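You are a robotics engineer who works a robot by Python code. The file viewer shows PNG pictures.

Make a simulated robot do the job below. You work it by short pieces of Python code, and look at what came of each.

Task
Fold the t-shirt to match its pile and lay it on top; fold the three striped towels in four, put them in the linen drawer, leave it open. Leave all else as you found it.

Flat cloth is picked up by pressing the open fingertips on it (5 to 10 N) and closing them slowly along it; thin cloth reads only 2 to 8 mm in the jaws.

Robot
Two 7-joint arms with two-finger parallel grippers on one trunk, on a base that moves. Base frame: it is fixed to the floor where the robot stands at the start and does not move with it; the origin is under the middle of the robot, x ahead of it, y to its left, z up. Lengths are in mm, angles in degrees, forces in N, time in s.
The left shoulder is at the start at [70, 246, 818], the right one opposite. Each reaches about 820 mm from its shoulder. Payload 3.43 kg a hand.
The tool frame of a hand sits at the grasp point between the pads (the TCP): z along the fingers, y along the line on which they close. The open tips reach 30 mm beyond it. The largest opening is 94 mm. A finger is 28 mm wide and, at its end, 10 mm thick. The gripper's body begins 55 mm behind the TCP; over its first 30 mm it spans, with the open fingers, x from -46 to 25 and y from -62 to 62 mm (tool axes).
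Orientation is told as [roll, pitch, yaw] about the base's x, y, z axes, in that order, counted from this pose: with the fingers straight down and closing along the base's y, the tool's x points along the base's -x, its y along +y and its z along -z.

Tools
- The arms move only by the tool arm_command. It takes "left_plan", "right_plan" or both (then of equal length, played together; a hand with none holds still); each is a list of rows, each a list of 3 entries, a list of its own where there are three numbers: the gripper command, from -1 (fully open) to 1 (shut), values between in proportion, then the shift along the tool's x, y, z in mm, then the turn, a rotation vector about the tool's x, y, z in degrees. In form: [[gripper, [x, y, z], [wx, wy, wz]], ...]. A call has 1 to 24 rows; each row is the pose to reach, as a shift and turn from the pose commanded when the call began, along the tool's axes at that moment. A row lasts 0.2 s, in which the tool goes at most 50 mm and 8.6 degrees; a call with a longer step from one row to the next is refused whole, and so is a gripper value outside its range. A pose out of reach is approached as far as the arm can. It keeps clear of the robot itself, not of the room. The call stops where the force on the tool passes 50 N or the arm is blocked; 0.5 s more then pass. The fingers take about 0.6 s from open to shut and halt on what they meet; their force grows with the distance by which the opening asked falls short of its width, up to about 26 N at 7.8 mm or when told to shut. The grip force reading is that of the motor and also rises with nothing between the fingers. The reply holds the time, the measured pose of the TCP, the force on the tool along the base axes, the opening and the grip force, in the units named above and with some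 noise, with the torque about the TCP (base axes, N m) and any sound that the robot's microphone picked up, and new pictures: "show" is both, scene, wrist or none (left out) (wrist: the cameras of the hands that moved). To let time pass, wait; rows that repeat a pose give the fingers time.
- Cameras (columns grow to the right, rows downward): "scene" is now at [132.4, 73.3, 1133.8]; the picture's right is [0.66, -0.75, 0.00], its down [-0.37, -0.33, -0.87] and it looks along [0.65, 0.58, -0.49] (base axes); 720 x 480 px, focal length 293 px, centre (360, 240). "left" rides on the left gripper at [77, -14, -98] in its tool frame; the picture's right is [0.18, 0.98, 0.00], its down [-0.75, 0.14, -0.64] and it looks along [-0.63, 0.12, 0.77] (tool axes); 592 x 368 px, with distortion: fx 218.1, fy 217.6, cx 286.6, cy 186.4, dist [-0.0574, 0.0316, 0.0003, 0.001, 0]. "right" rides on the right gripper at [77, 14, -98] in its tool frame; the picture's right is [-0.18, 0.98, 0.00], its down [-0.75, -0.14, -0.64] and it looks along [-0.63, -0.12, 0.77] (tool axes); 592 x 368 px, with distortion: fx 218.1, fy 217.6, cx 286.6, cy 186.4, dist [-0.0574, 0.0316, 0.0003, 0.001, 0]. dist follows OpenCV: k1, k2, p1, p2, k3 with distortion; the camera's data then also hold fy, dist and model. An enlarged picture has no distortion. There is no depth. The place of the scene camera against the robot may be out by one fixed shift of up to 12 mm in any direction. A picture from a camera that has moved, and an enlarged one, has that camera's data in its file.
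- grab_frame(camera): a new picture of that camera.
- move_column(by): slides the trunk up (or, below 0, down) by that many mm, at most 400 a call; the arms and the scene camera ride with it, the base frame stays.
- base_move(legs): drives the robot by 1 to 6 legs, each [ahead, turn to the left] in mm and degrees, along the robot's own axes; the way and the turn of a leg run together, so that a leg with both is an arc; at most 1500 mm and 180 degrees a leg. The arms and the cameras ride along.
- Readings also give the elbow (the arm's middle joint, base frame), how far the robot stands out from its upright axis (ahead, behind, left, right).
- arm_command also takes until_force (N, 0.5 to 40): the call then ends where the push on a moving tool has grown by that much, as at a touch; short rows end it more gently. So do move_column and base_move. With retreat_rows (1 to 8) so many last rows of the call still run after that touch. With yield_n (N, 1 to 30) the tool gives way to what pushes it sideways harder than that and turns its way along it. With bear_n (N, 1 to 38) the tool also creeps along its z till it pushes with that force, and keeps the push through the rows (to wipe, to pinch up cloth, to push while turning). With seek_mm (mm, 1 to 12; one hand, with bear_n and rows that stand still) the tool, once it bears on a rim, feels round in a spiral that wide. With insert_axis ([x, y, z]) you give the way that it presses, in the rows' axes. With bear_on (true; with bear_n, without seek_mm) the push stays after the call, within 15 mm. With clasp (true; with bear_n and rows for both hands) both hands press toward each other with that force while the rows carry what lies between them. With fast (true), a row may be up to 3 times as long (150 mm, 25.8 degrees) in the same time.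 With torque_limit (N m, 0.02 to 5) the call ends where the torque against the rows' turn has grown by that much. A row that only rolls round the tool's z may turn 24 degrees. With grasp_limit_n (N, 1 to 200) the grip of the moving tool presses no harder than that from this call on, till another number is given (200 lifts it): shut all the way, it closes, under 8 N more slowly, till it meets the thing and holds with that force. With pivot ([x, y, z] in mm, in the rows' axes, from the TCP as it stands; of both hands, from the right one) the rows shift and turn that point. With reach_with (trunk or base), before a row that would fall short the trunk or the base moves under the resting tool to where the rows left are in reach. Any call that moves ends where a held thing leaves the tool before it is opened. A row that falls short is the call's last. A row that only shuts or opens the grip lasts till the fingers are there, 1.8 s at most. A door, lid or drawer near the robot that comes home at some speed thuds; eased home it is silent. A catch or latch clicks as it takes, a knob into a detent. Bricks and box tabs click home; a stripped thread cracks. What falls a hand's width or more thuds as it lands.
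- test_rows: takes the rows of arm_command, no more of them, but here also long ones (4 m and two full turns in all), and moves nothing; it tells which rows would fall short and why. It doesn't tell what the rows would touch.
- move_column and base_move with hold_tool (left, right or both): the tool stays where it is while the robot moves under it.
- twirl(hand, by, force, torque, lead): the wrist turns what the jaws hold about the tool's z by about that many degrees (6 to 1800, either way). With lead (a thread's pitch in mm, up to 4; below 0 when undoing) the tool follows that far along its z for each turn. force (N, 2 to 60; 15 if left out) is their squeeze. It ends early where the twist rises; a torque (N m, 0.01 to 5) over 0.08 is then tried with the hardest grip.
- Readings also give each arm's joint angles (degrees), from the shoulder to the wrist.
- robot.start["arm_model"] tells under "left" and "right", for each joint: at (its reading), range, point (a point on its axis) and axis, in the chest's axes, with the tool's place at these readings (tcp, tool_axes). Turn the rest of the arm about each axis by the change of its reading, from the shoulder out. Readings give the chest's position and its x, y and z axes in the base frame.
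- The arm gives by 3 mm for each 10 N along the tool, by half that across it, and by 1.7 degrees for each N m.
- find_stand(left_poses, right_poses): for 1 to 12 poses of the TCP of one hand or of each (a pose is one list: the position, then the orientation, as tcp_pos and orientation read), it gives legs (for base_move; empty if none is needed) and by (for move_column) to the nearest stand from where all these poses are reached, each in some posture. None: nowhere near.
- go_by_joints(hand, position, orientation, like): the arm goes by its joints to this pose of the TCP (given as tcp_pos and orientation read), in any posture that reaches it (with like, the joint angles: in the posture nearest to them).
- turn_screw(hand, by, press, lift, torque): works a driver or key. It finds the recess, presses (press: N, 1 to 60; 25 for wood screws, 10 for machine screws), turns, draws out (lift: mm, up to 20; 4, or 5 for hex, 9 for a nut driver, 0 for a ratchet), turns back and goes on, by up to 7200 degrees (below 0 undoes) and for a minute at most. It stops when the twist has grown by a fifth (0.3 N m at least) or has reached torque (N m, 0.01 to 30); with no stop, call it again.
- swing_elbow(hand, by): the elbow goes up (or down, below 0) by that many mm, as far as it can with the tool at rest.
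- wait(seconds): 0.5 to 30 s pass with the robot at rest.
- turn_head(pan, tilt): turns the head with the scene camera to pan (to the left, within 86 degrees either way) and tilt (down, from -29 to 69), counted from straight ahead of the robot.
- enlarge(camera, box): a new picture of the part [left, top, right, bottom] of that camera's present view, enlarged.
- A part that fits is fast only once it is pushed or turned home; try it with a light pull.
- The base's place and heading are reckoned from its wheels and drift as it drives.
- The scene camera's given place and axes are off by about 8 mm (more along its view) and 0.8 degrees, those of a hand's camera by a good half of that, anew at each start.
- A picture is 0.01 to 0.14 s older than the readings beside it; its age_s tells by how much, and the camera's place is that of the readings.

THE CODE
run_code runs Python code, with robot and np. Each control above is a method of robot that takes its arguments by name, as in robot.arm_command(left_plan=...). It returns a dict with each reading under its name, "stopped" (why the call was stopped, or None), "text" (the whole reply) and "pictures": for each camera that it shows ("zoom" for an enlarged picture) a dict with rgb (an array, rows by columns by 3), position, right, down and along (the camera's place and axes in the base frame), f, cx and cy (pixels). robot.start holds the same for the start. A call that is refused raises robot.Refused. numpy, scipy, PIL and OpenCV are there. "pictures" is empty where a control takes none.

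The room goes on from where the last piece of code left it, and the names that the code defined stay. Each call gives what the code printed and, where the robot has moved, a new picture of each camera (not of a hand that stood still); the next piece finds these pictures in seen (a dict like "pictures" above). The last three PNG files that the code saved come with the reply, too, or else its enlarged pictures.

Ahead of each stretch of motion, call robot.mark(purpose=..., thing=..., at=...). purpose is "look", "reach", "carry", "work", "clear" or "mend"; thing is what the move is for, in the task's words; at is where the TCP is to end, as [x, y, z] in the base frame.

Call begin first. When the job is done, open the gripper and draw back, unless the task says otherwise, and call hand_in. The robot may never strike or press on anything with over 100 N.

Request:
begin()

```text
The code runs in /workdir/runs/start0.
clock: 0.0
left_tcp_pos: [324.3, 488.7, 818.0]
left_orientation: [0.0, 0.0, 0.0]
left_force: [0.0, 0.0, 0.0]
left_torque: [0.0, 0.0, 0.0]
left_width: 93.9
left_finger_force: 0.0
left_joint angles: [160.3, -15.3, -60.0, 112.1, 51.0, -86.4, -41.0]
left_elbow: [180.0, 195.0, 1082.0]
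right_tcp_pos: [355.9, 41.4, 891.1]
right_orientation: [0.1, 0.0, 0.0]
right_force: [0.0, 0.0, 0.0]
right_torque: [0.0, 0.0, 0.0]
right_width: 93.9
right_finger_force: 0.1
right_joint angles: [151.6, 9.1, 69.8, 90.3, 4.0, -106.3, 101.8]
right_elbow: [217.0, -265.0, 1068.0]
trunk travel left (down, up): [-398.0, 442.0]
robot x, y, heading: [0.1, 0.8, -0.3]
stands out: [410.0, 270.0, 550.0, 330.0]
chest position: [-0.0, 0.1, 817.9]
chest axes: [[1.0, 0.0, -0.0001], [0.0, 1.0, -0.0001], [0.0001, 0.0001, 1.0]]
head pan, tilt: [41.6, 29.5]
at 0 s; pictures: scene, right, left
```

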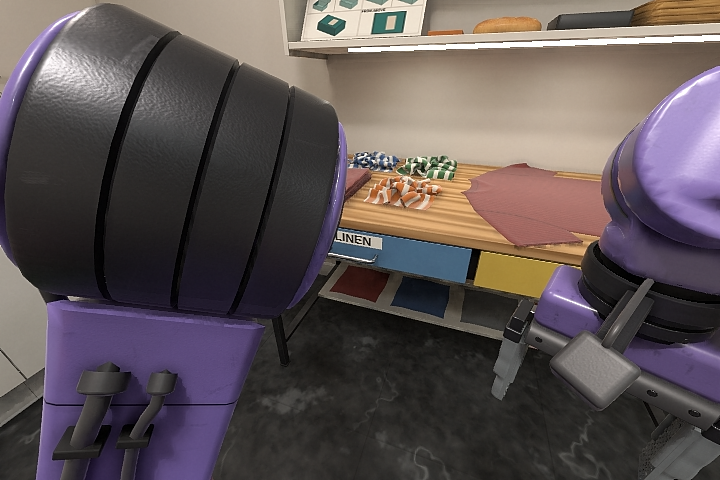

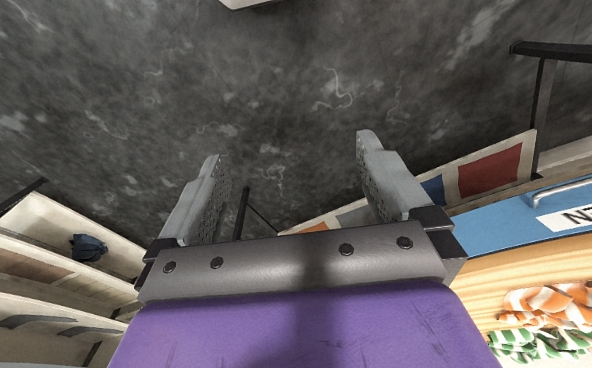

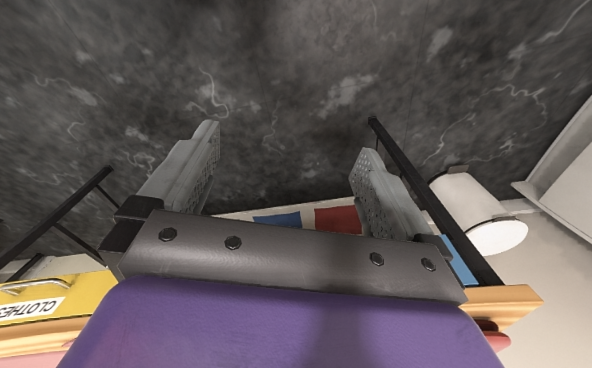

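```python
print(robot.start.keys())
for k,v in robot.start.items():
    if k not in('pictures',): print(k, v)
for k,v in robot.start['pictures'].items():
    print(k,{a:b for a,b in v.items() if a!='rgb'})
r=robot.enlarge(camera='scene',box=[280,0,460,120])
r=robot.enlarge(camera='scene',box=[330,120,630,320])
```

```text
dict_keys(['stopped', 'text', 'clock', 'left_tcp_pos', 'left_orientation', 'left_force', 'left_torque', 'left_width', 'left_finger_force', 'left_joint angles', 'left_elbow', 'right_tcp_pos', 'right_orientation', 'right_force', 'right_torque', 'right_width', 'right_finger_force', 'right_joint angles', 'right_elbow', 'trunk travel left (down, up)', 'robot x, y, heading', 'stands out', 'chest position', 'chest axes', 'head pan, tilt', 'pictures', 'arm_model'])
stopped None
text clock: 0.0
left_tcp_pos: [324.3, 488.7, 818.0]
left_orientation: [0.0, 0.0, 0.0]
left_force: [0.0, 0.0, 0.0]
left_torque: [0.0, 0.0, 0.0]
left_width: 93.9
left_finger_force: 0.0
left_joint angles: [160.3, -15.3, -60.0, 112.1, 51.0, -86.4, -41.0]
left_elbow: [180.0, 195.0, 1082.0]
right_tcp_pos: [355.9, 41.4, 891.1]
right_orientation: [0.1, 0.0, 0.0]
right_force: [0.0, 0.0, 0.0]
right_torque: [0.0, 0.0, 0.0]
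right_width: 93.9
right_finger_force: 0.1
right_joint angles: [151.6, 9.1, 69.8, 90.3, 4.0, -106.3, 101.8]
right_elbow: [217.0, -265.0, 1068.0]
trunk travel left (down, up): [-398.0, 442.0]
robot x, y, heading: [0.1, 0.8, -0.3]
stands out: [410.0, 270.0, 550.0, 330.0]
chest position: [-0.0, 0.1, 817.9]
chest axes: [[1.0, 0.0, -0.0001], [0.0, 1.0, -0.0001], [0.0001, 0.0001, 1.0]]
head pan, tilt: [41.6, 29.5]
clock 0.0
left_tcp_pos [324.3, 488.7, 818.0]
left_orientation [0.0, 0.0, 0.0]
left_force [0.0, 0.0, 0.0]
left_torque [0.0, 0.0, 0.0]
left_width 93.9
left_finger_force 0.0
left_joint angles [160.3, -15.3, -60.0, 112.1, 51.0, -86.4, -41.0]
left_elbow [180.0, 195.0, 1082.0]
right_tcp_pos [355.9, 41.4, 891.1]
right_orientation [0.1, 0.0, 0.0]
right_force [0.0, 0.0, 0.0]
right_torque [0.0, 0.0, 0.0]
right_width 93.9
right_finger_force 0.1
right_joint angles [151.6, 9.1, 69.8, 90.3, 4.0, -106.3, 101.8]
right_elbow [217.0, -265.0, 1068.0]
trunk travel left (down, up) [-398.0, 442.0]
robot x, y, heading [0.1, 0.8, -0.3]
stands out [410.0, 270.0, 550.0, 330.0]
chest position [-0.0, 0.1, 817.9]
chest axes [[1.0, 0.0, -0.0001], [0.0, 1.0, -0.0001], [0.0001, 0.0001, 1.0]]
head pan, tilt [41.6, 29.5]
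arm_model {'left': {'at': [160.32, -15.31, -59.98, 112.08, 50.97, -86.4, -41.04], 'range': [[-66.0, 170.0], [-23.0, 147.0], [-147.0, 147.0], [2.0, 144.0], [-164.0, 164.0], [-164.0, 164.0], [-172.0, 172.0]], 'point': [[69.9, 177.0, 0.1], [69.9, 246.2, 0.1], [98.1, 223.2, 79.0], [180.2, 194.4, 264.4], [236.5, 289.9, 258.1], [324.3, 488.5, 190.3], [324.3, 488.5, 135.3]], 'axis': [[0.0, -1.0, -0.0001], [-0.9416, 0.0, 0.3367], [-0.3247, 0.2642, -0.9082], [-0.7708, 0.4825, 0.416], [-0.3859, -0.8732, 0.2978], [0.5683, -0.6534, 0.5001], [0.0005, 0.0003, 1.0]], 'slides': [False, False, False, False, False, False, False], 'tcp': [324.2, 488.5, 0.3], 'tool_axes': [[-1.0, 0.0009, 0.0005], [0.0009, 1.0, -0.0003], [-0.0005, -0.0003, -1.0]]}, 'right': {'at': [151.58, 9.1, 69.77, 90.31, 4.0, -106.26, 101.84], 'range': [[-66.0, 170.0], [-23.0, 147.0], [-147.0, 147.0], [2.0, 144.0], [-164.0, 164.0], [-164.0, 164.0], [-172.0, 172.0]], 'point': [[69.9, -177.2, 0.1], [69.9, -246.4, 0.0], [110.7, -260.1, 75.5], [217.1, -264.8, 250.5], [270.9, -170.1, 272.1], [355.6, 40.9, 263.3], [355.7, 40.9, 208.3]], 'axis': [[0.0, -1.0, -0.0001], [0.8795, 0.0001, -0.4759], [0.4699, -0.1583, 0.8684], [-0.7992, 0.3414, 0.4947], [0.3723, 0.9273, -0.0386], [0.8481, 0.1781, -0.499], [0.001, 0.0014, -1.0]], 'slides': [False, False, False, False, False, False, False], 'tcp': [355.8, 41.1, 73.3], 'tool_axes': [[-1.0, 0.0002, -0.001], [0.0002, 1.0, 0.0014], [0.001, 0.0014, -1.0]]}}
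scene {'position': array([ 132.4,   73.3, 1133.8]), 'right': array([ 0.6645, -0.7472,  0.    ]), 'down': array([-0.3685, -0.3277, -0.87  ]), 'along': array([ 0.6501,  0.5781, -0.4931]), 'f': 293.2, 'cx': 360.0, 'cy': 240.0, 'age_s': 0.04}
right {'position': array([278.8,  55.8, 989. ]), 'right': array([0.1845, 0.9829, 0.002 ]), 'down': array([ 0.7522, -0.1425,  0.6433]), 'along': array([ 0.6325, -0.1171, -0.7656]), 'f': 218.1, 'cx': 286.6, 'cy': 186.4, 'fy': 217.6, 'dist': array([-0.0574,  0.0316,  0.0003,  0.001 ,  0.    ]), 'model': 'radial', 'age_s': 0.033}
left {'position': array([247.3, 475.4, 915.6]), 'right': array([-1.831e-01,  9.831e-01,  2.000e-04]), 'down': array([0.7535, 0.1402, 0.6424]), 'along': array([ 0.6315,  0.1177, -0.7664]), 'f': 218.1, 'cx': 286.6, 'cy': 186.4, 'fy': 217.6, 'dist': array([-0.0574,  0.0316,  0.0003,  0.001 ,  0.    ]), 'model': 'radial', 'age_s': 0.044}
at 0 s; pictures: 002_zoom.png, 003_zoom.png
```

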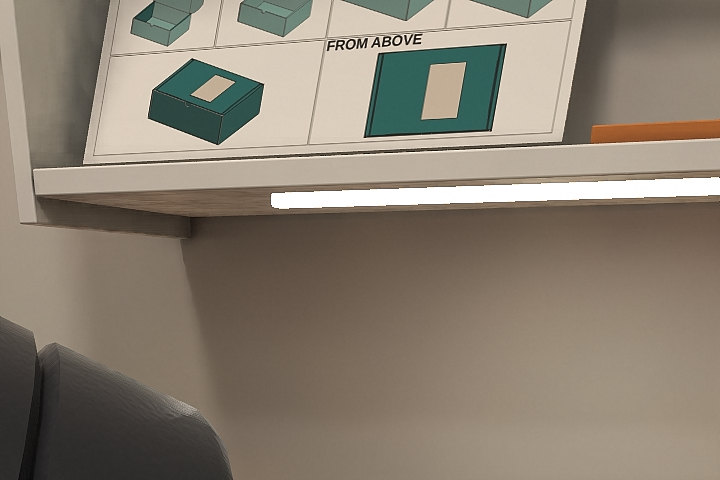

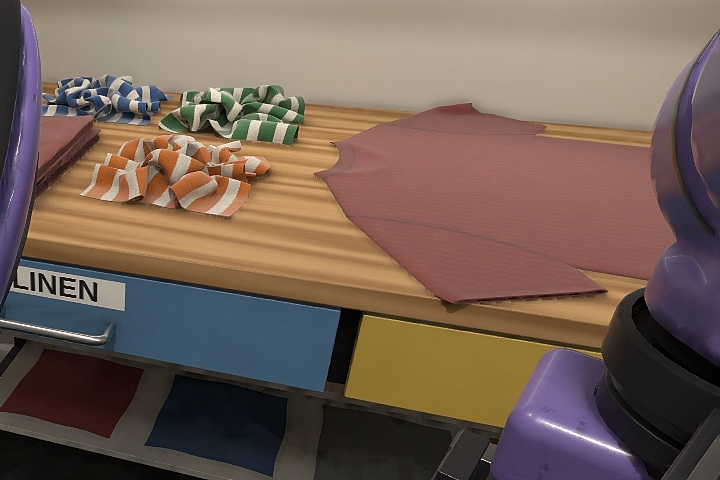

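```python
import numpy as np, cv2
from PIL import Image, ImageDraw
from scipy.spatial.transform import Rotation as Rot
np.set_printoptions(precision=1,suppress=True,linewidth=160)
def ray(p,u,v):
    fx=p['f']; fy=p.get('fy',fx)
    if 'dist' in p and p['dist'] is not None:
        K=np.array([[fx,0,p['cx']],[0,fy,p['cy']],[0,0,1.]])
        x,y=cv2.undistortPoints(np.array([[[u,v]]],float),K,np.array(p['dist'],float))[0,0]
    else:
        x,y=(u-p['cx'])/fx,(v-p['cy'])/fy
    d=x*np.array(p['right'])+y*np.array(p['down'])+np.array(p['along'])
    return np.array(p['position'],float),d/np.linalg.norm(d)
def onz(p,u,v,z):
    o,d=ray(p,u,v); return o+d*(z-o[2])/d[2]
def proj(p,X):
    X=np.atleast_2d(np.array(X,float))-np.array(p['position'])
    c=np.stack([X@p['right'],X@p['down'],X@p['along']],1)
    x=c[:,0]/c[:,2]; y=c[:,1]/c[:,2]
    if 'dist' in p and p['dist'] is not None:
        k1,k2,p1,p2,k3=p['dist']; r2=x*x+y*y; k=1+k1*r2+k2*r2**2+k3*r2**3
        x,y=x*k+2*p1*x*y+p2*(r2+2*x*x), y*k+p1*(r2+2*y*y)+2*p2*x*y
    return np.stack([x*p['f']+p['cx'],y*p.get('fy',p['f'])+p['cy']],1)
def tri(obs):
    A=np.zeros((3,3));b=np.zeros(3);L=[]
    for p,u,v in obs:
        o,d=ray(p,u,v);M=np.eye(3)-np.outer(d,d);A+=M;b+=M@o;L.append((o,M))
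    X=np.linalg.solve(A,b)
    return X,[round(float(np.linalg.norm(M@(X-o))),1) for o,M in L]
S0=robot.start['pictures']
sc=S0['scene']
for uv in [(342,222),(470,243),(585,258),(460,165),(600,174)]:
    print(uv,onz(sc,*uv,750))
Image.fromarray(S0['right']['rgb']).resize((1184,736),Image.LANCZOS).save('a.png')
Image.fromarray(S0['left']['rgb']).resize((1184,736),Image.LANCZOS).save('b.png')
Image.fromarray(S0['scene']['rgb']).resize((1440,960),Image.LANCZOS).save('c.png')
```

```text
(342, 222) [684.  635.5 750. ]
(470, 243) [817.1 298.4 750. ]
(585, 258) [931.2  62.5 750. ]
(460, 165) [1509.8  650.8  750. ]
(600, 174) [1781.1  125.3  750. ]
at 0 s; pictures: a.png, b.png, c.png
```

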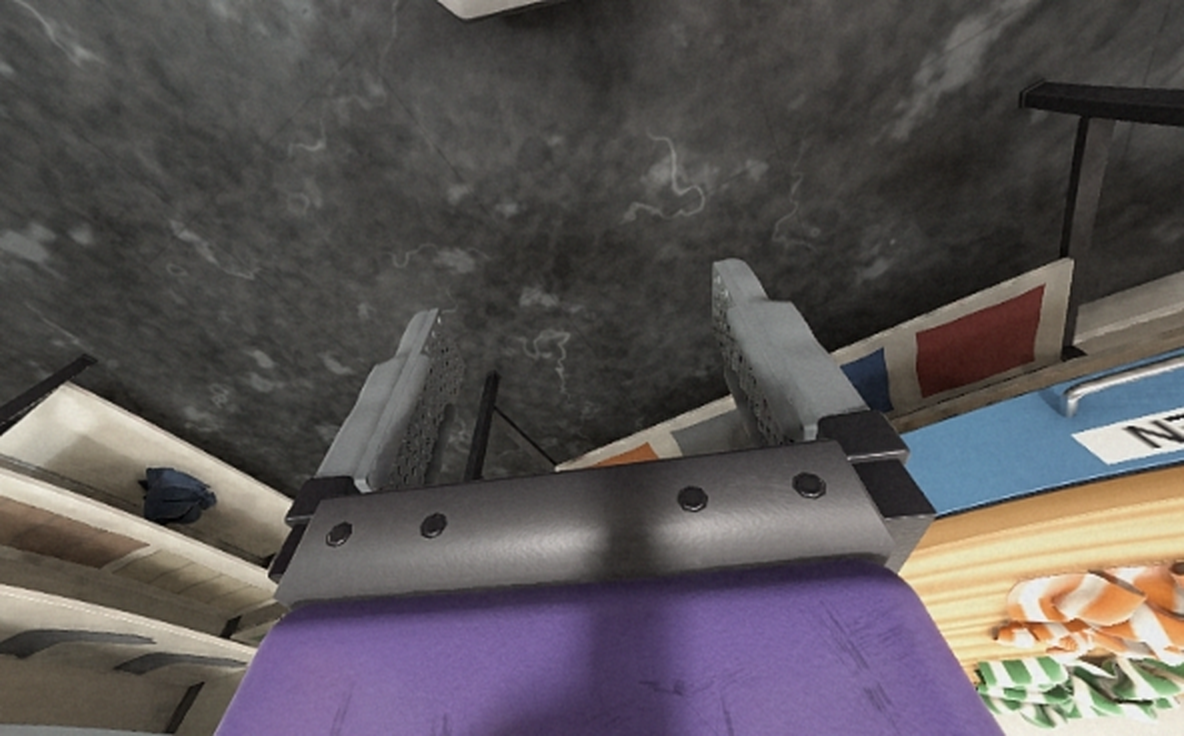

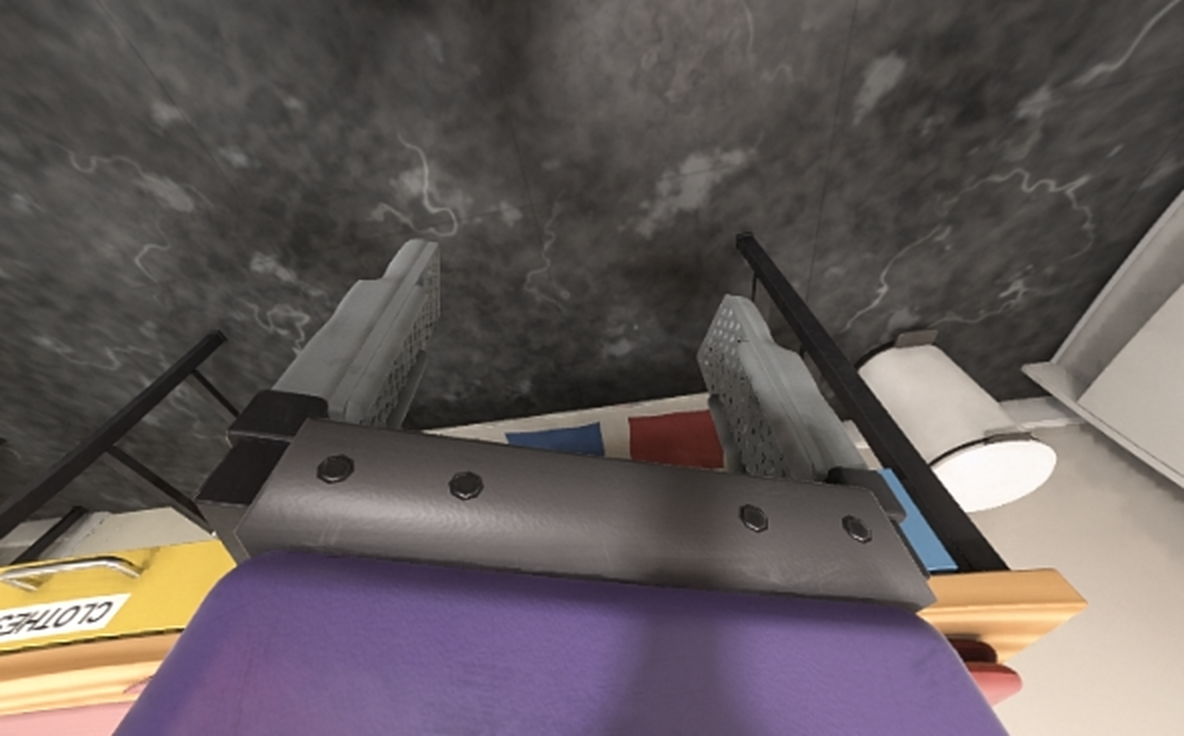

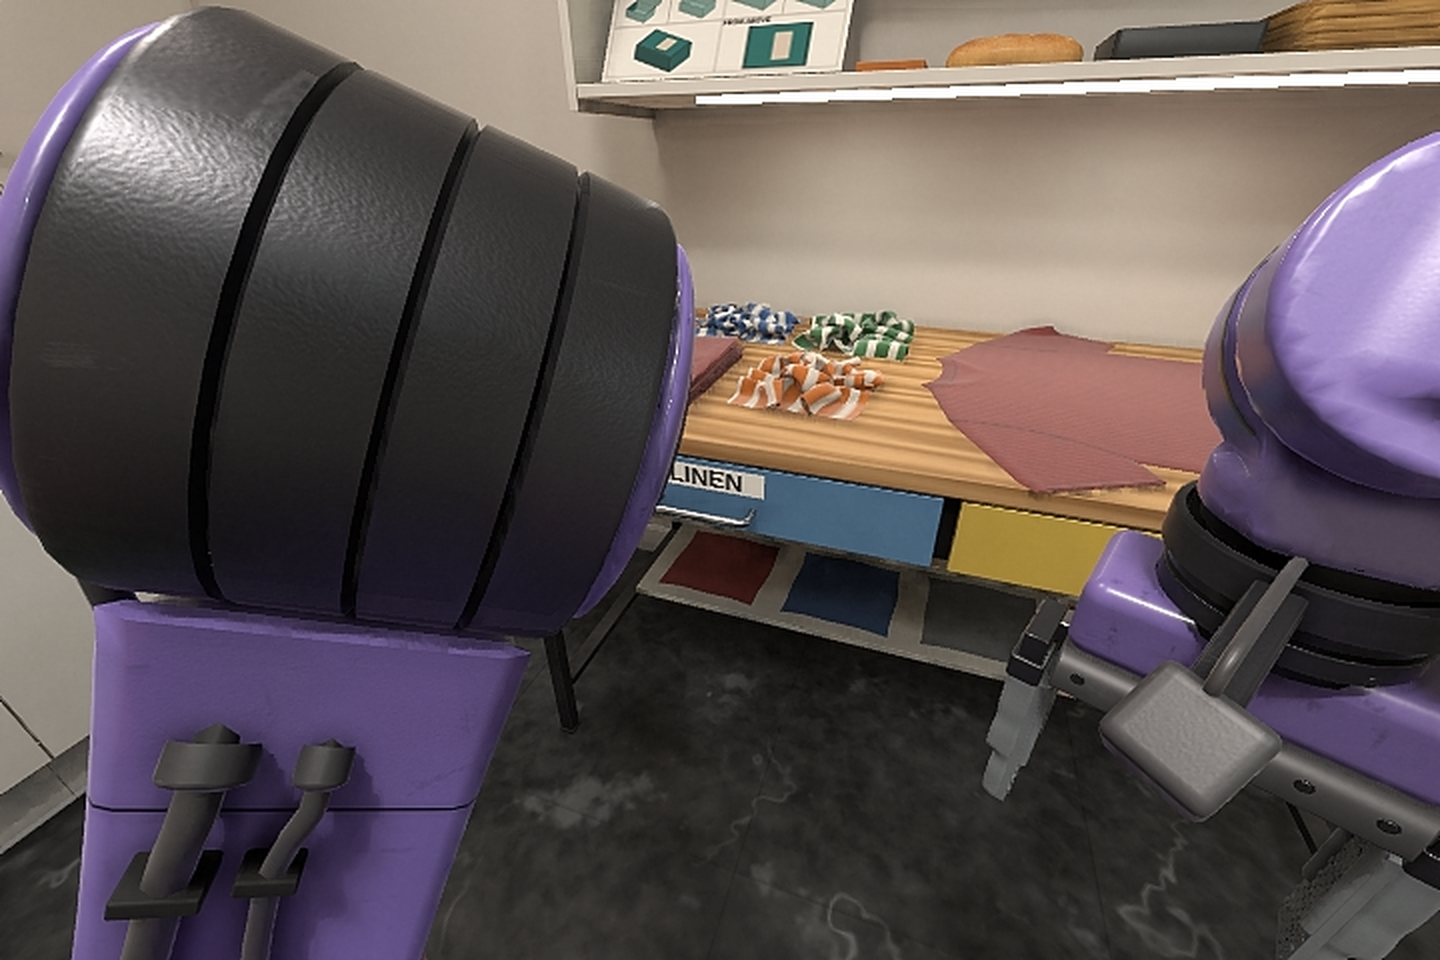

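```python
R_=S0['right'];L_=S0['left']
print('label TR',tri([(sc,763/2,474/2),(R_,1107/2,464/2)]))
print('label BR',tri([(sc,763/2,500/2),(R_,1072/2,434/2)]))
print('handle',tri([(sc,750/2,520/2),(R_,1069/2,397/2)]))
print('leg',tri([(sc,569/2,730/2),(R_,1022/2,96/2),(L_,743/2,236/2)]))
print('leg2',onz(R_,494/2,375/2,0),onz(L_,220/2,335/2,0))
print('red corner',tri([(sc,660/2,583/2),(R_,1045/2,286/2)]))
```

```text
label TR (array([731.6, 525.5, 715.4]), [4.6, 4.6])
label BR (array([708.7, 505.6, 690.5]), [3.4, 3.4])
handle (array([675.1, 502.6, 671.6]), [5.5, 5.5])
leg (array([572.2, 935.2, -49.9]), [2.0, 5.6, 6.7])
leg2 [1060.3 -328.9    0. ] [1043.5 -317.1    0. ]
red corner (array([890.4, 947.9, 187.5]), [0.0, 0.0])
at 0 s; pictures: none, as the robot has not moved
```

```python
AM=robot.start['arm_model']
def fk(h,q,full=False):
    m=AM[h];R=np.eye(3);t=np.zeros(3);pts=[];ax=[]
    for i in range(7):
        p=np.array(m['point'][i]);a=np.array(m['axis'][i]);a=a/np.linalg.norm(a)
        pts.append(R@p+t);ax.append(R@a)
        Ri=Rot.from_rotvec(a*np.radians(q[i]-m['at'][i])).as_matrix()
        t=R@(p-Ri@p)+t;R=R@Ri
    P=R@np.array(m['tcp'])+t;O=R@np.array(m['tool_axes']).T
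    return (P,O,np.array(pts),np.array(ax)) if full else (P,O)
R0=np.diag([-1.,1,-1])
def ori2R(o): return Rot.from_euler('xyz',o,degrees=True).as_matrix()@R0
def R2ori(R): return Rot.from_matrix(R@R0.T).as_euler('xyz',degrees=True)
def ik(h,P,O,q0,it=80):
    q=np.array(q0,float);rg=np.array(AM[h]['range'])
    for k in range(it):
        p,o,pts,ax=fk(h,q,True)
        e=np.r_[P-p,200*Rot.from_matrix(O@o.T).as_rotvec()]
        if np.linalg.norm(e)<0.3: break
        J=np.vstack([np.cross(ax,p-pts).T,200*ax.T])
        dq=J.T@np.linalg.solve(J@J.T+100*np.eye(6),e)
        dq*=min(1,0.3/np.abs(dq).max())
        q=np.clip(q+np.degrees(dq),rg[:,0]+1,rg[:,1]-1)
    return q,np.linalg.norm(e)
for h in('left','right'):
    P,O,pts,ax=fk(h,AM[h]['at'],True)
    print(np.linalg.norm(pts[3]-pts[1]),np.linalg.norm(pts[5]-pts[3]),np.linalg.norm(P-pts[5]))
rng=np.random.default_rng(0)
def iks(h,P,O,n=40):
    rg=np.array(AM[h]['range']);out=[]
    for i in range(n):
        q,e=ik(h,np.array(P,float),O,rng.uniform(rg[:,0],rg[:,1]))
        if e<1: out.append((q,fk(h,q,True)[2][3]))
    return sorted(out,key=lambda a:a[1][2])
for P in([400,350,-150],[450,200,-300],[600,200,-300]):
    print(P)
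    for q,el in iks('left',P,ori2R([0,0,0]),30): print('  ',q,el)
```

```text
291.0392069807777 335.7833081021152 190.00002631578766
291.1299538007039 335.85499847404384 190.00021052619917
[400, 350, -150]
   [  43.    82.7  146.   123.8  -45.2 -125.5   82.6] [124.3 531.3 -22.1]
   [  43.    82.7  146.   123.8  -45.2 -125.5   82.6] [124.3 531.3 -22.1]
   [  43.    82.7  146.   123.8  -45.2 -125.5   82.6] [124.3 531.3 -22.1]
   [  45.5   83.1  143.3  123.8  -45.3 -124.7   82.2] [123.9 531.5 -19.5]
   [ -65.    94.4 -108.6  123.8  -46.5 -115.6   76.6] [119.6 532.7  12.9]
   [ 140.    84.2   45.5  123.8  -46.7 -112.2   74.6] [118.3 532.1  25.5]
   [ 149.4   82.9   35.5  123.8  -46.7 -110.2   73.4] [117.5 531.4  33.4]
   [169.   73.9  12.3 123.8 -46.1 -98.6  66.3] [114.8 522.6  79.4]
   [ 154.1  -22.   -30.4  123.8 -154.2   59.1  113.3] [212.7 151.5 235.3]
   [ 154.1  -22.   -30.4  123.8 -154.2   59.1  113.4] [212.7 151.5 235.4]
   [ 154.1  -22.   -30.4  123.8 -154.2   59.1  113.4] [212.7 151.5 235.4]
   [154.1 -22.  -30.4 123.8  57.4 -59.1 -35. ] [212.7 151.5 235.4]
[450, 200, -300]
   [ 28.4  38.1 143.7 112.3  -4.2 139.5 171. ] [ 204.4  411.  -198.6]
   [ 28.4  38.1 143.7 112.3  -4.2 139.5 171. ] [ 204.4  411.  -198.6]
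   [  35.6   44.4  134.4  112.4  -77.1 -129.    95.6] [ 215.9  433.6 -168. ]
   [  41.    47.6  127.8  112.3   17.9  123.  -171. ] [ 223.   444.3 -148.3]
   [  59.1   53.6  106.7  112.4   35.8  107.7 -158.1] [241.2 462.5 -92.5]
   [ 76.   54.9  87.6 112.4 -73.7 -96.3  88. ] [254.8 465.9 -47.2]
   [ -65.   137.8 -138.   112.3  -64.9  -65.1   77.7] [285.7 425.9  76.5]
   [118.3  39.1  37.7 112.3 -63.  -60.9  75.7] [288.8 414.8  91.6]
   [ -58.9  143.9 -146.   112.3  -60.9  -57.    73.7] [291.3 403.4 104.9]
   [126.   29.1  26.8 112.4 -55.2 -48.8  68.1] [295.4 375.  131.5]
   [132.1  14.7  16.2 112.4 -37.8 -35.3  52. ] [298.4 311.4 168.1]
   [ 135.8  -22.    -4.4  112.4 -146.5   33.4  145.7] [278.8 139.7 172.5]
   [135.8 -22.   -4.5 112.3  50.6 -33.4 -17.2] [278.8 139.7 172.5]
   [135.8 -22.   -4.5 112.3  50.6 -33.4 -17.2] [278.8 139.7 172.5]
   [135.8 -22.   -4.5 112.3  50.6 -33.4 -17.2] [278.8 139.7 172.5]
   [135.8 -22.   -4.5 112.3  50.6 -33.4 -17.2] [278.8 139.7 172.5]
   [135.7  -4.4   5.2 112.3   5.6 -26.8  14.7] [292.6 221.2 185.8]
[600, 200, -300]
   [  47.3   18.1  146.    70.9  -94.3 -132.2   73. ] [ 292.7  320.2 -172. ]
   [ 56.3  26.8 127.1  70.9  14.3 119.8 171. ] [ 303.6  355.8 -134.3]
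   [  79.1   33.3   88.7   70.9   54.6   96.  -170.8] [323.4 380.3 -49.5]
   [  84.9   32.8   79.3   70.9   63.6   90.4 -168.3] [327.6 378.5 -28.4]
   [  94.    30.2   64.1   70.9   78.5   81.4 -165.6] [333.8 368.8   5.7]
   [109.3  18.   33.9  70.9 -31.6 -63.6  46.7] [342.8 319.8  69.5]
   [ 110.2   16.6   31.5   71.   117.3   62.2 -168.5] [343.1 314.1  73.9]
   [113.5 -22.  -21.5  70.9  53.8 -59.3   1.1] [330.7 147.7  83.6]
   [113.5 -22.  -21.5  70.9  53.8 -59.3   1.1] [330.7 147.7  83.6]
   [115.2   5.2  14.6  71.   -6.7 -55.   31.1] [343.6 264.7  97.3]
   [116.  -13.5  -9.4  70.9  34.4 -54.8   8.7] [336.7 183.3  97.8]
   [116.3  -0.4   7.4  70.9   5.1 -53.5  24.1] [342.5 240.4 101.9]
   [116.6  -6.6  -0.5  70.9  18.9 -53.2  16.4] [340.3 213.  102.6]
at 0 s; pictures: none, as the robot has not moved
```

```python
ST={k:v for k,v in robot.start.items() if k!='pictures'}
GR={'left':-1.,'right':-1.}
def upd(r,show=True):
    for k,v in r.items():
        if k not in('pictures','text'): ST[k]=v
    if show:
        s='t=%.1f stop=%s'%(ST['clock'],r.get('stopped'))
        for h in('left','right'):
            s+='\n %s p%s o%s F%s w=%.1f gf=%.1f'%(h[0],np.array(ST[h+'_tcp_pos']),np.array(ST[h+'_orientation']),np.array(ST[h+'_force']),ST[h+'_width'],ST[h+'_finger_force'])
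        print(s)
    return r
def pose(h): return np.array(ST[h+'_tcp_pos'],float),ori2R(ST[h+'_orientation'])
def chest(): return np.array(ST['chest position'],float),np.array(ST['chest axes'],float).T
robot.mark(purpose='look',thing='t-shirt and towels on the table',at=[324,489,1118])
r=upd(robot.move_column(by=300))
for h,P in(('left',[330,420,-100]),('right',[330,-420,-100])):
    print(h)
    for q,el in iks(h,P,ori2R([0,0,0]),40): print('  ',q,el)
print(r['text'])
```

```text
t=4.1 stop=None
 l p[ 324.3  489.2 1117.1] o[ 0.   0.1 -0.1] F[ 0.  -0.4 -0.5] w=93.9 gf=0.1
 r p[ 355.9   41.8 1190. ] o[ 0.1 -0.1  0. ] F[ 0.  -0.1 -0.3] w=93.9 gf=0.1
left
   [ 151.5  107.9   53.   128.8  -14.9 -162.9  100.5] [ 53.8 529.  -66.7]
   [149.7 107.5  54.5 128.8  21.1 160.6 136.1] [ 52.5 529.6 -63.8]
   [ -65.    76.1  -95.3  128.8  -29.1 -139.1   79.7] [ 33.9 534.3 -19.6]
   [ 109.9  103.9   89.3  128.8  -30.  -137.1   78.1] [ 32.  534.4 -13.9]
   [  99.1  104.    98.9  128.8  -31.5 -132.9   74.9] [ 27.9 534.2  -1.8]
   [ 95.9 104.2 101.7 128.8  51.8 131.7 157.7] [ 26.8 534.    1.7]
   [ 87.5 104.8 109.1 128.8  55.1 128.5 159.4] [ 23.8 533.3  12. ]
   [  76.4  106.1  118.8  128.8  -33.9 -124.    68.1] [ 19.7 531.6  27.1]
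   [  66.3  108.   127.3  128.8  -34.7 -119.3   64.6] [ 15.8 528.8  43.6]
   [166.1 -14.1 -41.6 128.9  41.7 -61.5 -39. ] [160.1 194.6 272. ]
   [169.  -10.7 -39.5 128.8  35.7 -59.7 -34.9] [147.3 210.7 278.4]
right
   [ -65.    76.1  -95.2  128.9  -29.1 -139.1   79.8] [  34.  -534.6  -19.7]
   [ -65.    76.1  -95.2  128.9  -29.1 -139.1   79.8] [  34.  -534.6  -19.7]
   [ 105.5  103.8   93.2  128.9  -30.6 -135.4   76.9] [  30.4 -534.7   -9.3]
   [  67.9  107.6  125.9  128.9  -34.6 -120.2   65.3] [  16.6 -529.8   40.3]
   [ 40.5 119.1 146.  128.9  81.8 101.5 168.3] [   6.5 -507.6  111.9]
   [157.8 -22.  -47.9 128.8  55.9 -67.8 -47.2] [ 192.6 -158.3  248.9]
   [157.8 -22.  -47.9 128.8  55.9 -67.8 -47.2] [ 192.6 -158.3  248.9]
   [ 157.9  -22.   -47.9  128.8 -161.2   67.7   95.7] [ 192.4 -158.3  249. ]
   [168.  -12.  -40.2 128.8  37.8 -60.3 -36.3] [ 151.6 -205.1  276.4]
   [169.  -10.7 -39.5 128.8  35.7 -59.7 -34.8] [ 147.2 -210.9  278.4]
   [169.  -10.7 -39.5 128.8  35.7 -59.7 -34.8] [ 147.2 -210.9  278.4]
   [169.  -10.7 -39.5 128.8  35.7 -59.7 -34.8] [ 147.2 -210.9  278.4]
clock: 4.1
left_tcp_pos: [324.3, 489.2, 1117.1]
left_orientation: [0.0, 0.1, -0.1]
left_force: [0.0, -0.4, -0.5]
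left_torque: [0.04, 0.0, -0.03]
left_width: 93.9
left_finger_force: 0.1
left_joint angles: [160.2, -15.2, -60.0, 112.1, 51.0, -86.2, -41.2]
left_elbow: [181.0, 195.0, 1382.0]
right_tcp_pos: [355.9, 41.8, 1190.0]
right_orientation: [0.1, -0.1, 0.0]
right_force: [0.0, -0.1, -0.3]
right_torque: [0.02, -0.01, 0.0]
right_width: 93.9
right_finger_force: 0.1
right_joint angles: [151.5, 9.1, 69.8, 90.5, 3.8, -106.0, 101.8]
right_elbow: [218.0, -265.0, 1368.0]
trunk travel left (down, up): [-698.0, 142.0]
robot x, y, heading: [0.1, 0.8, -0.3]
stands out: [410.0, 270.0, 550.0, 330.0]
chest position: [0.0, 0.1, 1118.2]
chest axes: [[1.0, 0.0, -0.0001], [0.0, 1.0, -0.0001], [0.0001, 0.0001, 1.0]]
head pan, tilt: [41.6, 29.5]
at 4 s; pictures: scene, right, left
```

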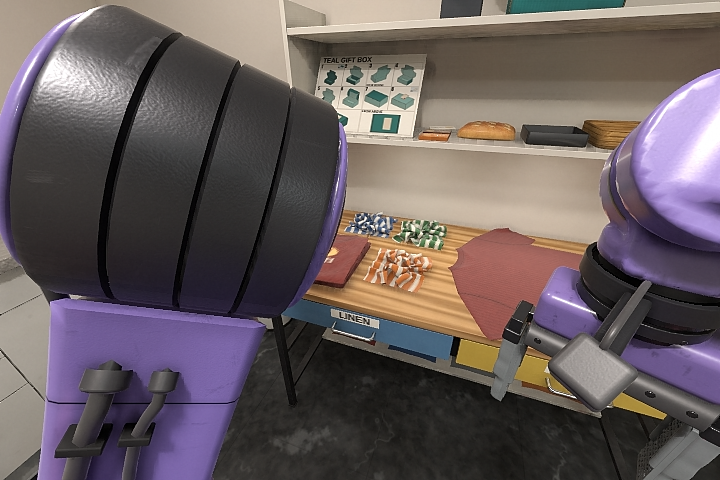

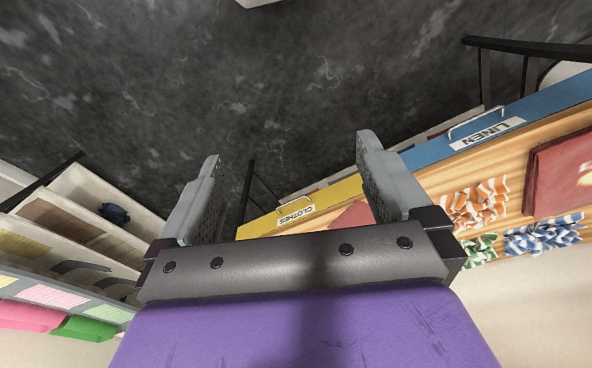

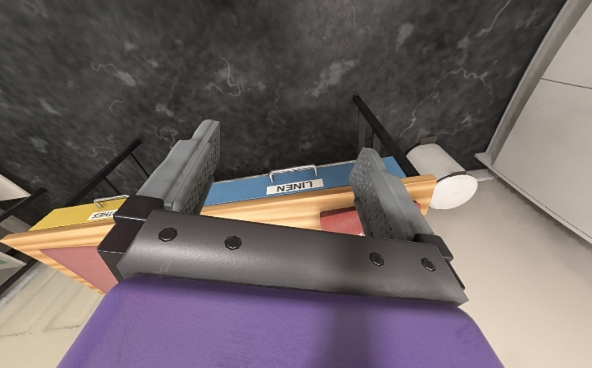

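```python
S1=dict(seen)
c,C=chest()
for h,s in(('left',1),('right',-1)):
    P=np.array([400,s*380,-110.])
    q,e=ik(h,P,ori2R([0,0,0]),[100,80,80,120,-45,-110,72]);print(q,e,fk(h,q,True)[2][3])
    robot.mark(purpose='look',thing='t-shirt and towels on the table',at=list(c+C@P))
    r=upd(robot.go_by_joints(hand=h,position=list(c+C@P),orientation=[0,0,0],like=list(q)))
print(r['text'])
```

```text
[ 109.1   87.7   84.4  120.1  -37.7 -126.4   77.9] 0.24932730192149763 [109.9 534.3  11. ]
t=8.1 stop=None
 l p[ 399.9  380.9 1008.1] o[ 0.  -0.2  0. ] F[-0.3 -1.3  0. ] w=93.9 gf=0.1
 r p[ 355.8   41.7 1191.2] o[0.1 0.  0. ] F[ 0.  -0.1  0. ] w=93.9 gf=0.1
[ 109.1   87.6   84.4  120.1  -37.7 -126.4   78. ] 0.24847078572402428 [ 110.  -534.5   10.8]
t=10.9 stop=None
 l p[ 400.   380.1 1008.2] o[ 0.1 -0.1  0. ] F[-0.5 -0.5 -0.6] w=93.9 gf=0.0
 r p[ 400.1 -379.6 1008.1] o[0. 0. 0.] F[ 0.  -0.5  0.1] w=93.9 gf=0.0
clock: 10.9
left_tcp_pos: [400.0, 380.1, 1008.2]
left_orientation: [0.1, -0.1, 0.0]
left_force: [-0.5, -0.5, -0.6]
left_torque: [0.08, -0.06, -0.04]
left_width: 93.9
left_finger_force: 0.0
left_joint angles: [116.6, 87.7, 76.9, 120.2, -37.8, -126.1, 77.6]
left_elbow: [109.0, 534.0, 1130.0]
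right_tcp_pos: [400.1, -379.6, 1008.1]
right_orientation: [0.0, 0.0, 0.0]
right_force: [0.0, -0.5, 0.1]
right_torque: [0.06, -0.01, 0.02]
right_width: 93.9
right_finger_force: 0.0
right_joint angles: [113.0, 87.6, 80.5, 120.1, -37.7, -126.3, 77.9]
right_elbow: [110.0, -534.0, 1129.0]
trunk travel left (down, up): [-698.0, 142.0]
robot x, y, heading: [0.1, 0.8, -0.3]
stands out: [450.0, 270.0, 600.0, 600.0]
chest position: [0.0, -0.1, 1117.7]
chest axes: [[1.0, 0.0, -0.0001], [0.0, 1.0, 0.0001], [0.0001, -0.0001, 1.0]]
head pan, tilt: [41.6, 29.5]
at 11 s; pictures: scene, right, left
```

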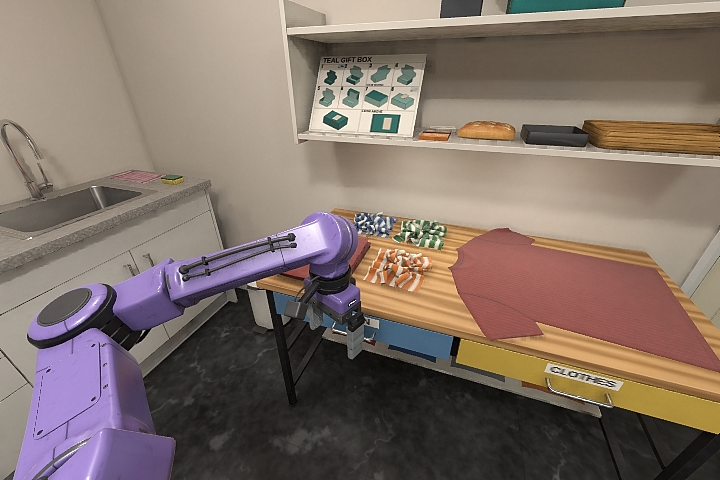

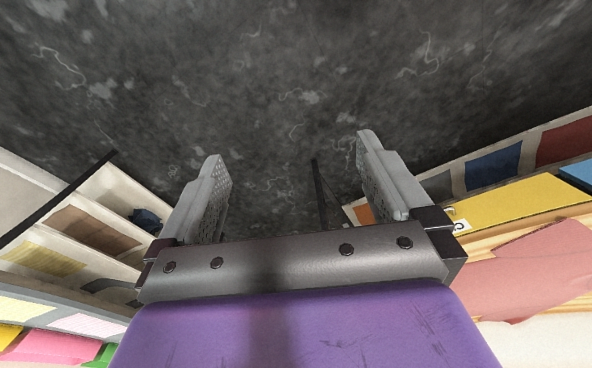

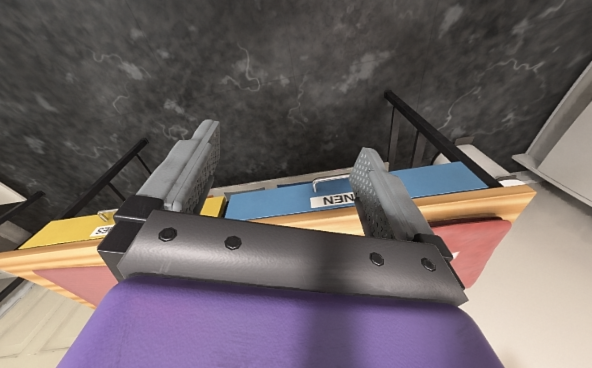

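```python
S2=dict(seen)
def big(p,box=None,k=3,name='a.png'):
    im=Image.fromarray(p['rgb'])
    if box: im=im.crop(box)
    im.resize((im.width*k,im.height*k),Image.LANCZOS).save(name)
z1=robot.enlarge(camera='scene',box=[330,190,570,350])['pictures']['zoom']
z2=robot.enlarge(camera='scene',box=[480,220,720,380])['pictures']['zoom']
print({a:b for a,b in z1.items() if a!='rgb'})
```

```text
{'position': array([ 132.4,   73.1, 1433.6]), 'right': array([ 0.7, -0.7, -0. ]), 'down': array([-0.4, -0.3, -0.9]), 'along': array([ 0.7,  0.6, -0.5]), 'f': 879.7, 'cx': 90.0, 'cy': 150.0, 'age_s': 0.029}
at 11 s; pictures: 009_zoom.png, 010_zoom.png
```

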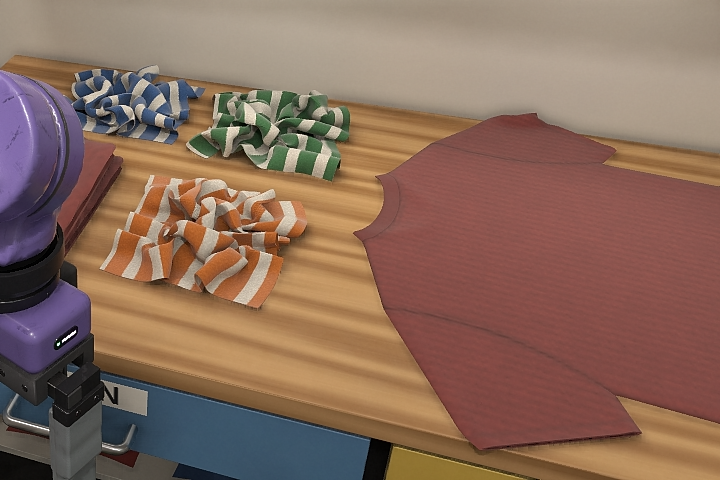

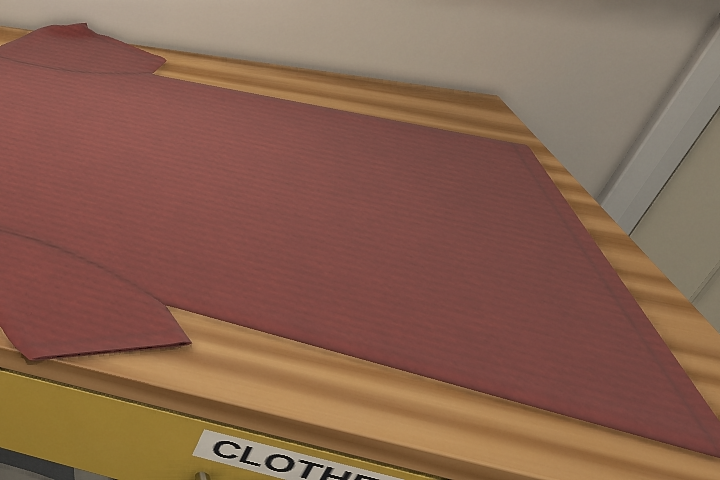

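```python
def z3(x,y): return (sc,330+x/2.4,120+y/2.4)
for a,b in[((314,175),(353,234)),((606,292),(640,432)),((330,143),(375,177)),((453,303),(478,448)),((545,126),(615,149))]:
    print(tri([z3(*a),(z1,*b)]))
s2=S2['scene'];ZT=760
print('back corners',onz(z1,16,55,ZT),onz(z2,497,96,ZT))
print('front',onz(z1,100,362,ZT),onz(z2,0,346,ZT),onz(z2,560,473,ZT))
print('hem',onz(z2,528,146,ZT),onz(z2,720,455,ZT))
```

```text
(array([1036.8,  433.3,  793.1]), [0.5, 0.5])
(array([916.1,  78.8, 795.1]), [0.7, 0.7])
(array([1183.7,  475.4,  793.6]), [0.8, 0.8])
(array([796. , 184.2, 794.9]), [0.6, 0.6])
(array([1481.6,  245. ,  799.5]), [1.0, 1.0])
back corners [1202.6 1215.   760. ] [1766.2 -134.7  760. ]
front [677.7 543.6 760. ] [828.9 217.1 760. ] [1008.1 -193.7  760. ]
hem [1629.4 -169.3  760. ] [1123.6 -297.5  760. ]
at 11 s; pictures: none, as the robot has not moved
```

```python
ZT=790
bl,br=onz(z1,16,55,ZT),onz(z2,497,96,ZT)
f1,f2=onz(z1,100,362,ZT),onz(z2,560,473,ZT)
print(bl,br,f1,f2)
print(np.degrees(np.arctan2((br-bl)[0],-(br-bl)[1])),np.degrees(np.arctan2((f2-f1)[0],-(f2-f1)[1])))
TH=23.0
def setT(th,org):
    global TH,TR,TO
    TH=th;TR=Rot.from_euler('z',th,degrees=True).as_matrix();TO=np.array([org[0],org[1],0.])
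setT(23,[0,0])
def T2B(p): return TR@np.array(p,float)+TO
def B2T(p): return TR.T@(np.array(p,float)-TO)
for p in(bl,br,f1,f2): print(B2T(p))
def top(ps,xr,yr,z,res=1.0,name='a.png',grid=50,marks=None):
    # picture: up = +x(T), left = +y(T)
    if isinstance(ps,dict): ps=[ps]
    xs=np.arange(xr[1],xr[0],-res);ys=np.arange(yr[1],yr[0],-res)
    Y,X=np.meshgrid(ys,xs)
    W=np.stack([X.ravel(),Y.ravel(),np.full(X.size,z)],1)@TR.T+TO
    out=np.zeros(X.shape+(3,),np.uint8)
    for p in ps:
        uv=proj(p,W).astype(np.float32).reshape(X.shape+(2,))
        dep=((W-p['position'])@p['along']).reshape(X.shape)
        H,Wd=p['rgb'].shape[:2]
        im=cv2.remap(np.ascontiguousarray(p['rgb']),uv[...,0]-0.5,uv[...,1]-0.5,cv2.INTER_CUBIC)
        m=(uv[...,0]>1)&(uv[...,0]<Wd-1)&(uv[...,1]>1)&(uv[...,1]<H-1)&(dep>0)
        out[m]=im[m]
    raw=out.copy()
    I=Image.fromarray(out);d=ImageDraw.Draw(I,'RGBA')
    if grid:
        for x in range(int(np.ceil(xr[0]/grid)*grid),int(xr[1])+1,grid):
            v=(xr[1]-x)/res;d.line([(0,v),(I.width,v)],fill=(0,255,255,70 if x%100 else 120));d.text((2,v-11),str(x),fill=(255,255,0,255))
        for y in range(int(np.ceil(yr[0]/grid)*grid),int(yr[1])+1,grid):
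            u=(yr[1]-y)/res;d.line([(u,0),(u,I.height)],fill=(0,255,255,70 if y%100 else 120));d.text((u+2,2),str(y),fill=(255,255,0,255))
    for m in marks or []:
        u,v=(yr[1]-m[1])/res,(xr[1]-m[0])/res;d.ellipse([u-3,v-3,u+3,v+3],outline=(255,0,255,255),width=2)
    if name: I.save(name)
    return raw
_=top([s2,z1,z2],(700,1600),(-850,750),ZT,1.1)
```

```text
[1154.9 1164.1  790. ] [1693.5 -125.5  790. ] [653.5 522.6 790. ] [ 969.1 -181.8  790. ]
22.665449481840135 24.13989042762042
[1518.   620.3  790. ]
[1509.8 -777.2  790. ]
[805.7 225.7 790. ]
[ 821.1 -546.   790. ]
at 11 s; pictures: a.png
```

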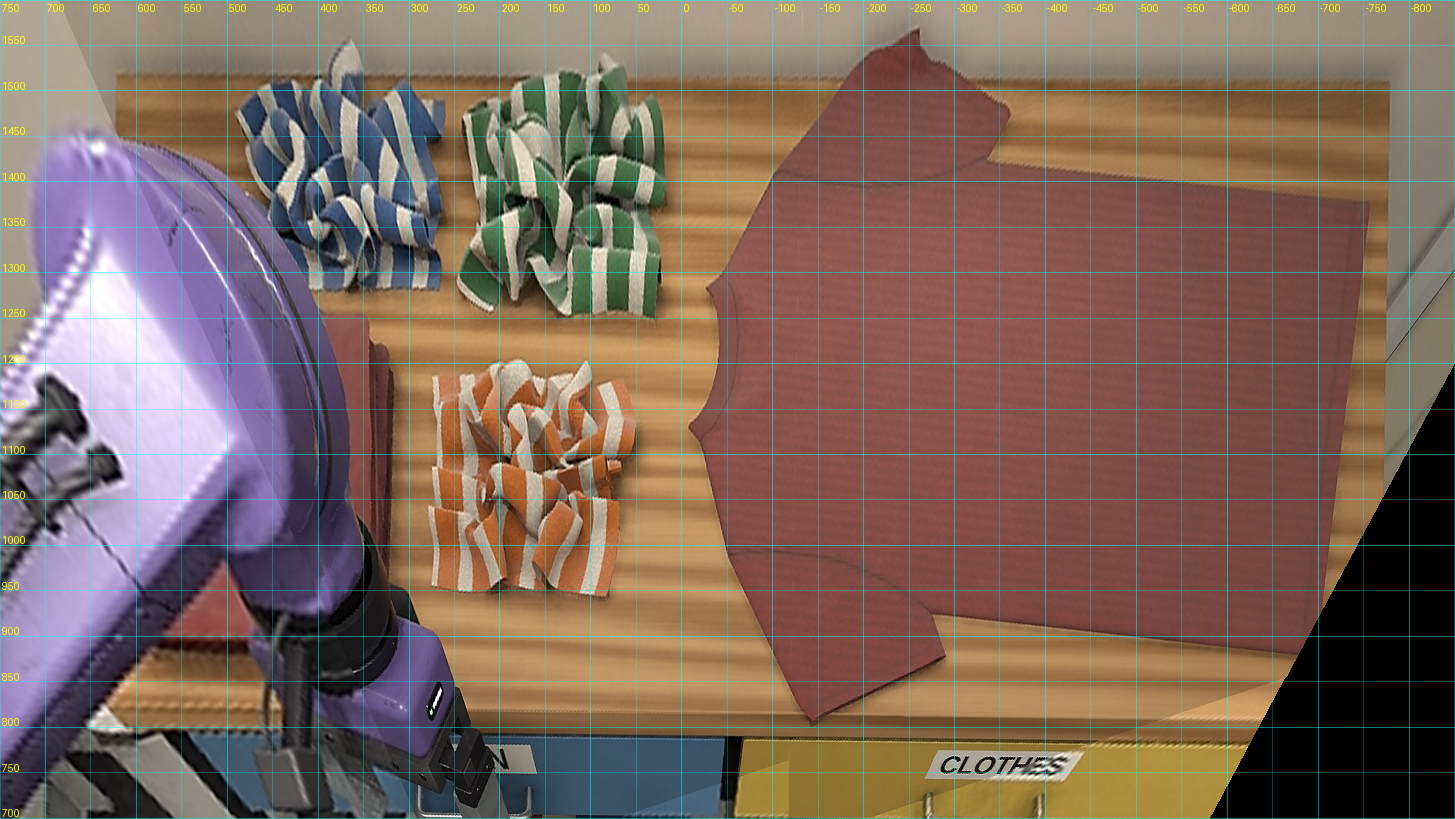

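```python
setT(22.7,[0,0])
robot.mark(purpose='look',thing='pile of t-shirts',at=list(T2B([400,380,1008])))
r=upd(robot.base_move(legs=[[0,23.0]]))
r=upd(robot.turn_head(pan=0,tilt=52),False)
print(ST['robot x, y, heading'],ST['stands out'])
s3=r['pictures']['scene']
print(proj(s3,T2B([1050,480,830])))
```

```text
t=12.9 stop=None
 l p[ 217.8  507.2 1008.3] o[ 0.1 -0.1 23.1] F[-0.2 -0.6  0. ] w=93.9 gf=0.0
 r p[ 517.  -191.7 1008.4] o[-0.1  0.  23.1] F[ 0.2 -0.1 -0.1] w=93.9 gf=0.1
[0.3, -2.5, 23.1] [450.0, 270.0, 600.0, 600.0]
[[222.5 131.7]]
at 14 s; pictures: scene, right, left
```

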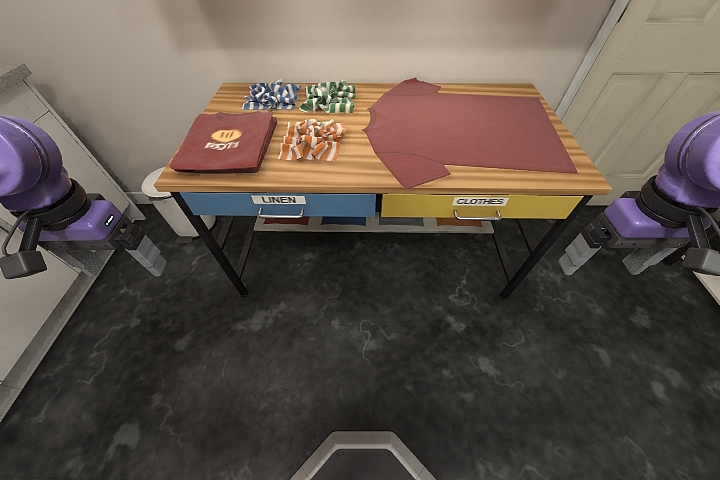

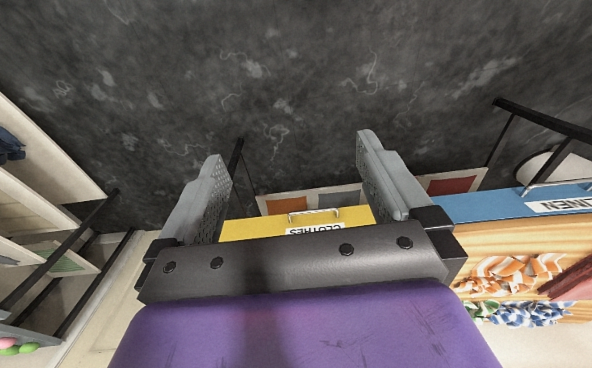

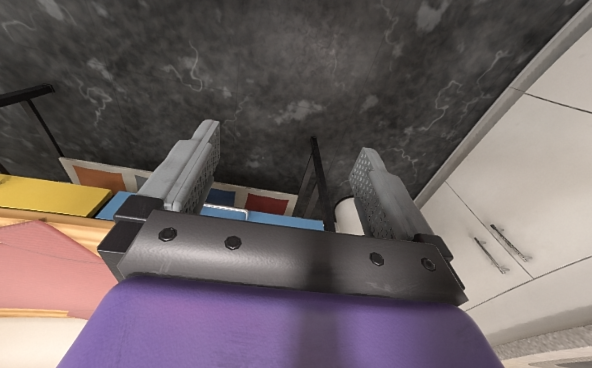

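```python
def zoom(cam,box): return robot.enlarge(camera=cam,box=[int(b) for b in box])['pictures']['zoom']
zp=zoom('scene',[160,100,280,180]);zt=zoom('scene',[230,70,380,170]);zs1=zoom('scene',[350,70,530,190]);zs2=zoom('scene',[450,80,630,200])
Image.fromarray(zp['rgb']).resize((1440,960),Image.LANCZOS).save('b.png')
_=top([s3,zs1,zs2,zt,zp],(700,1600),(-850,750),ZT,1.1)
```

```text
at 14 s; pictures: b.png, a.png
```

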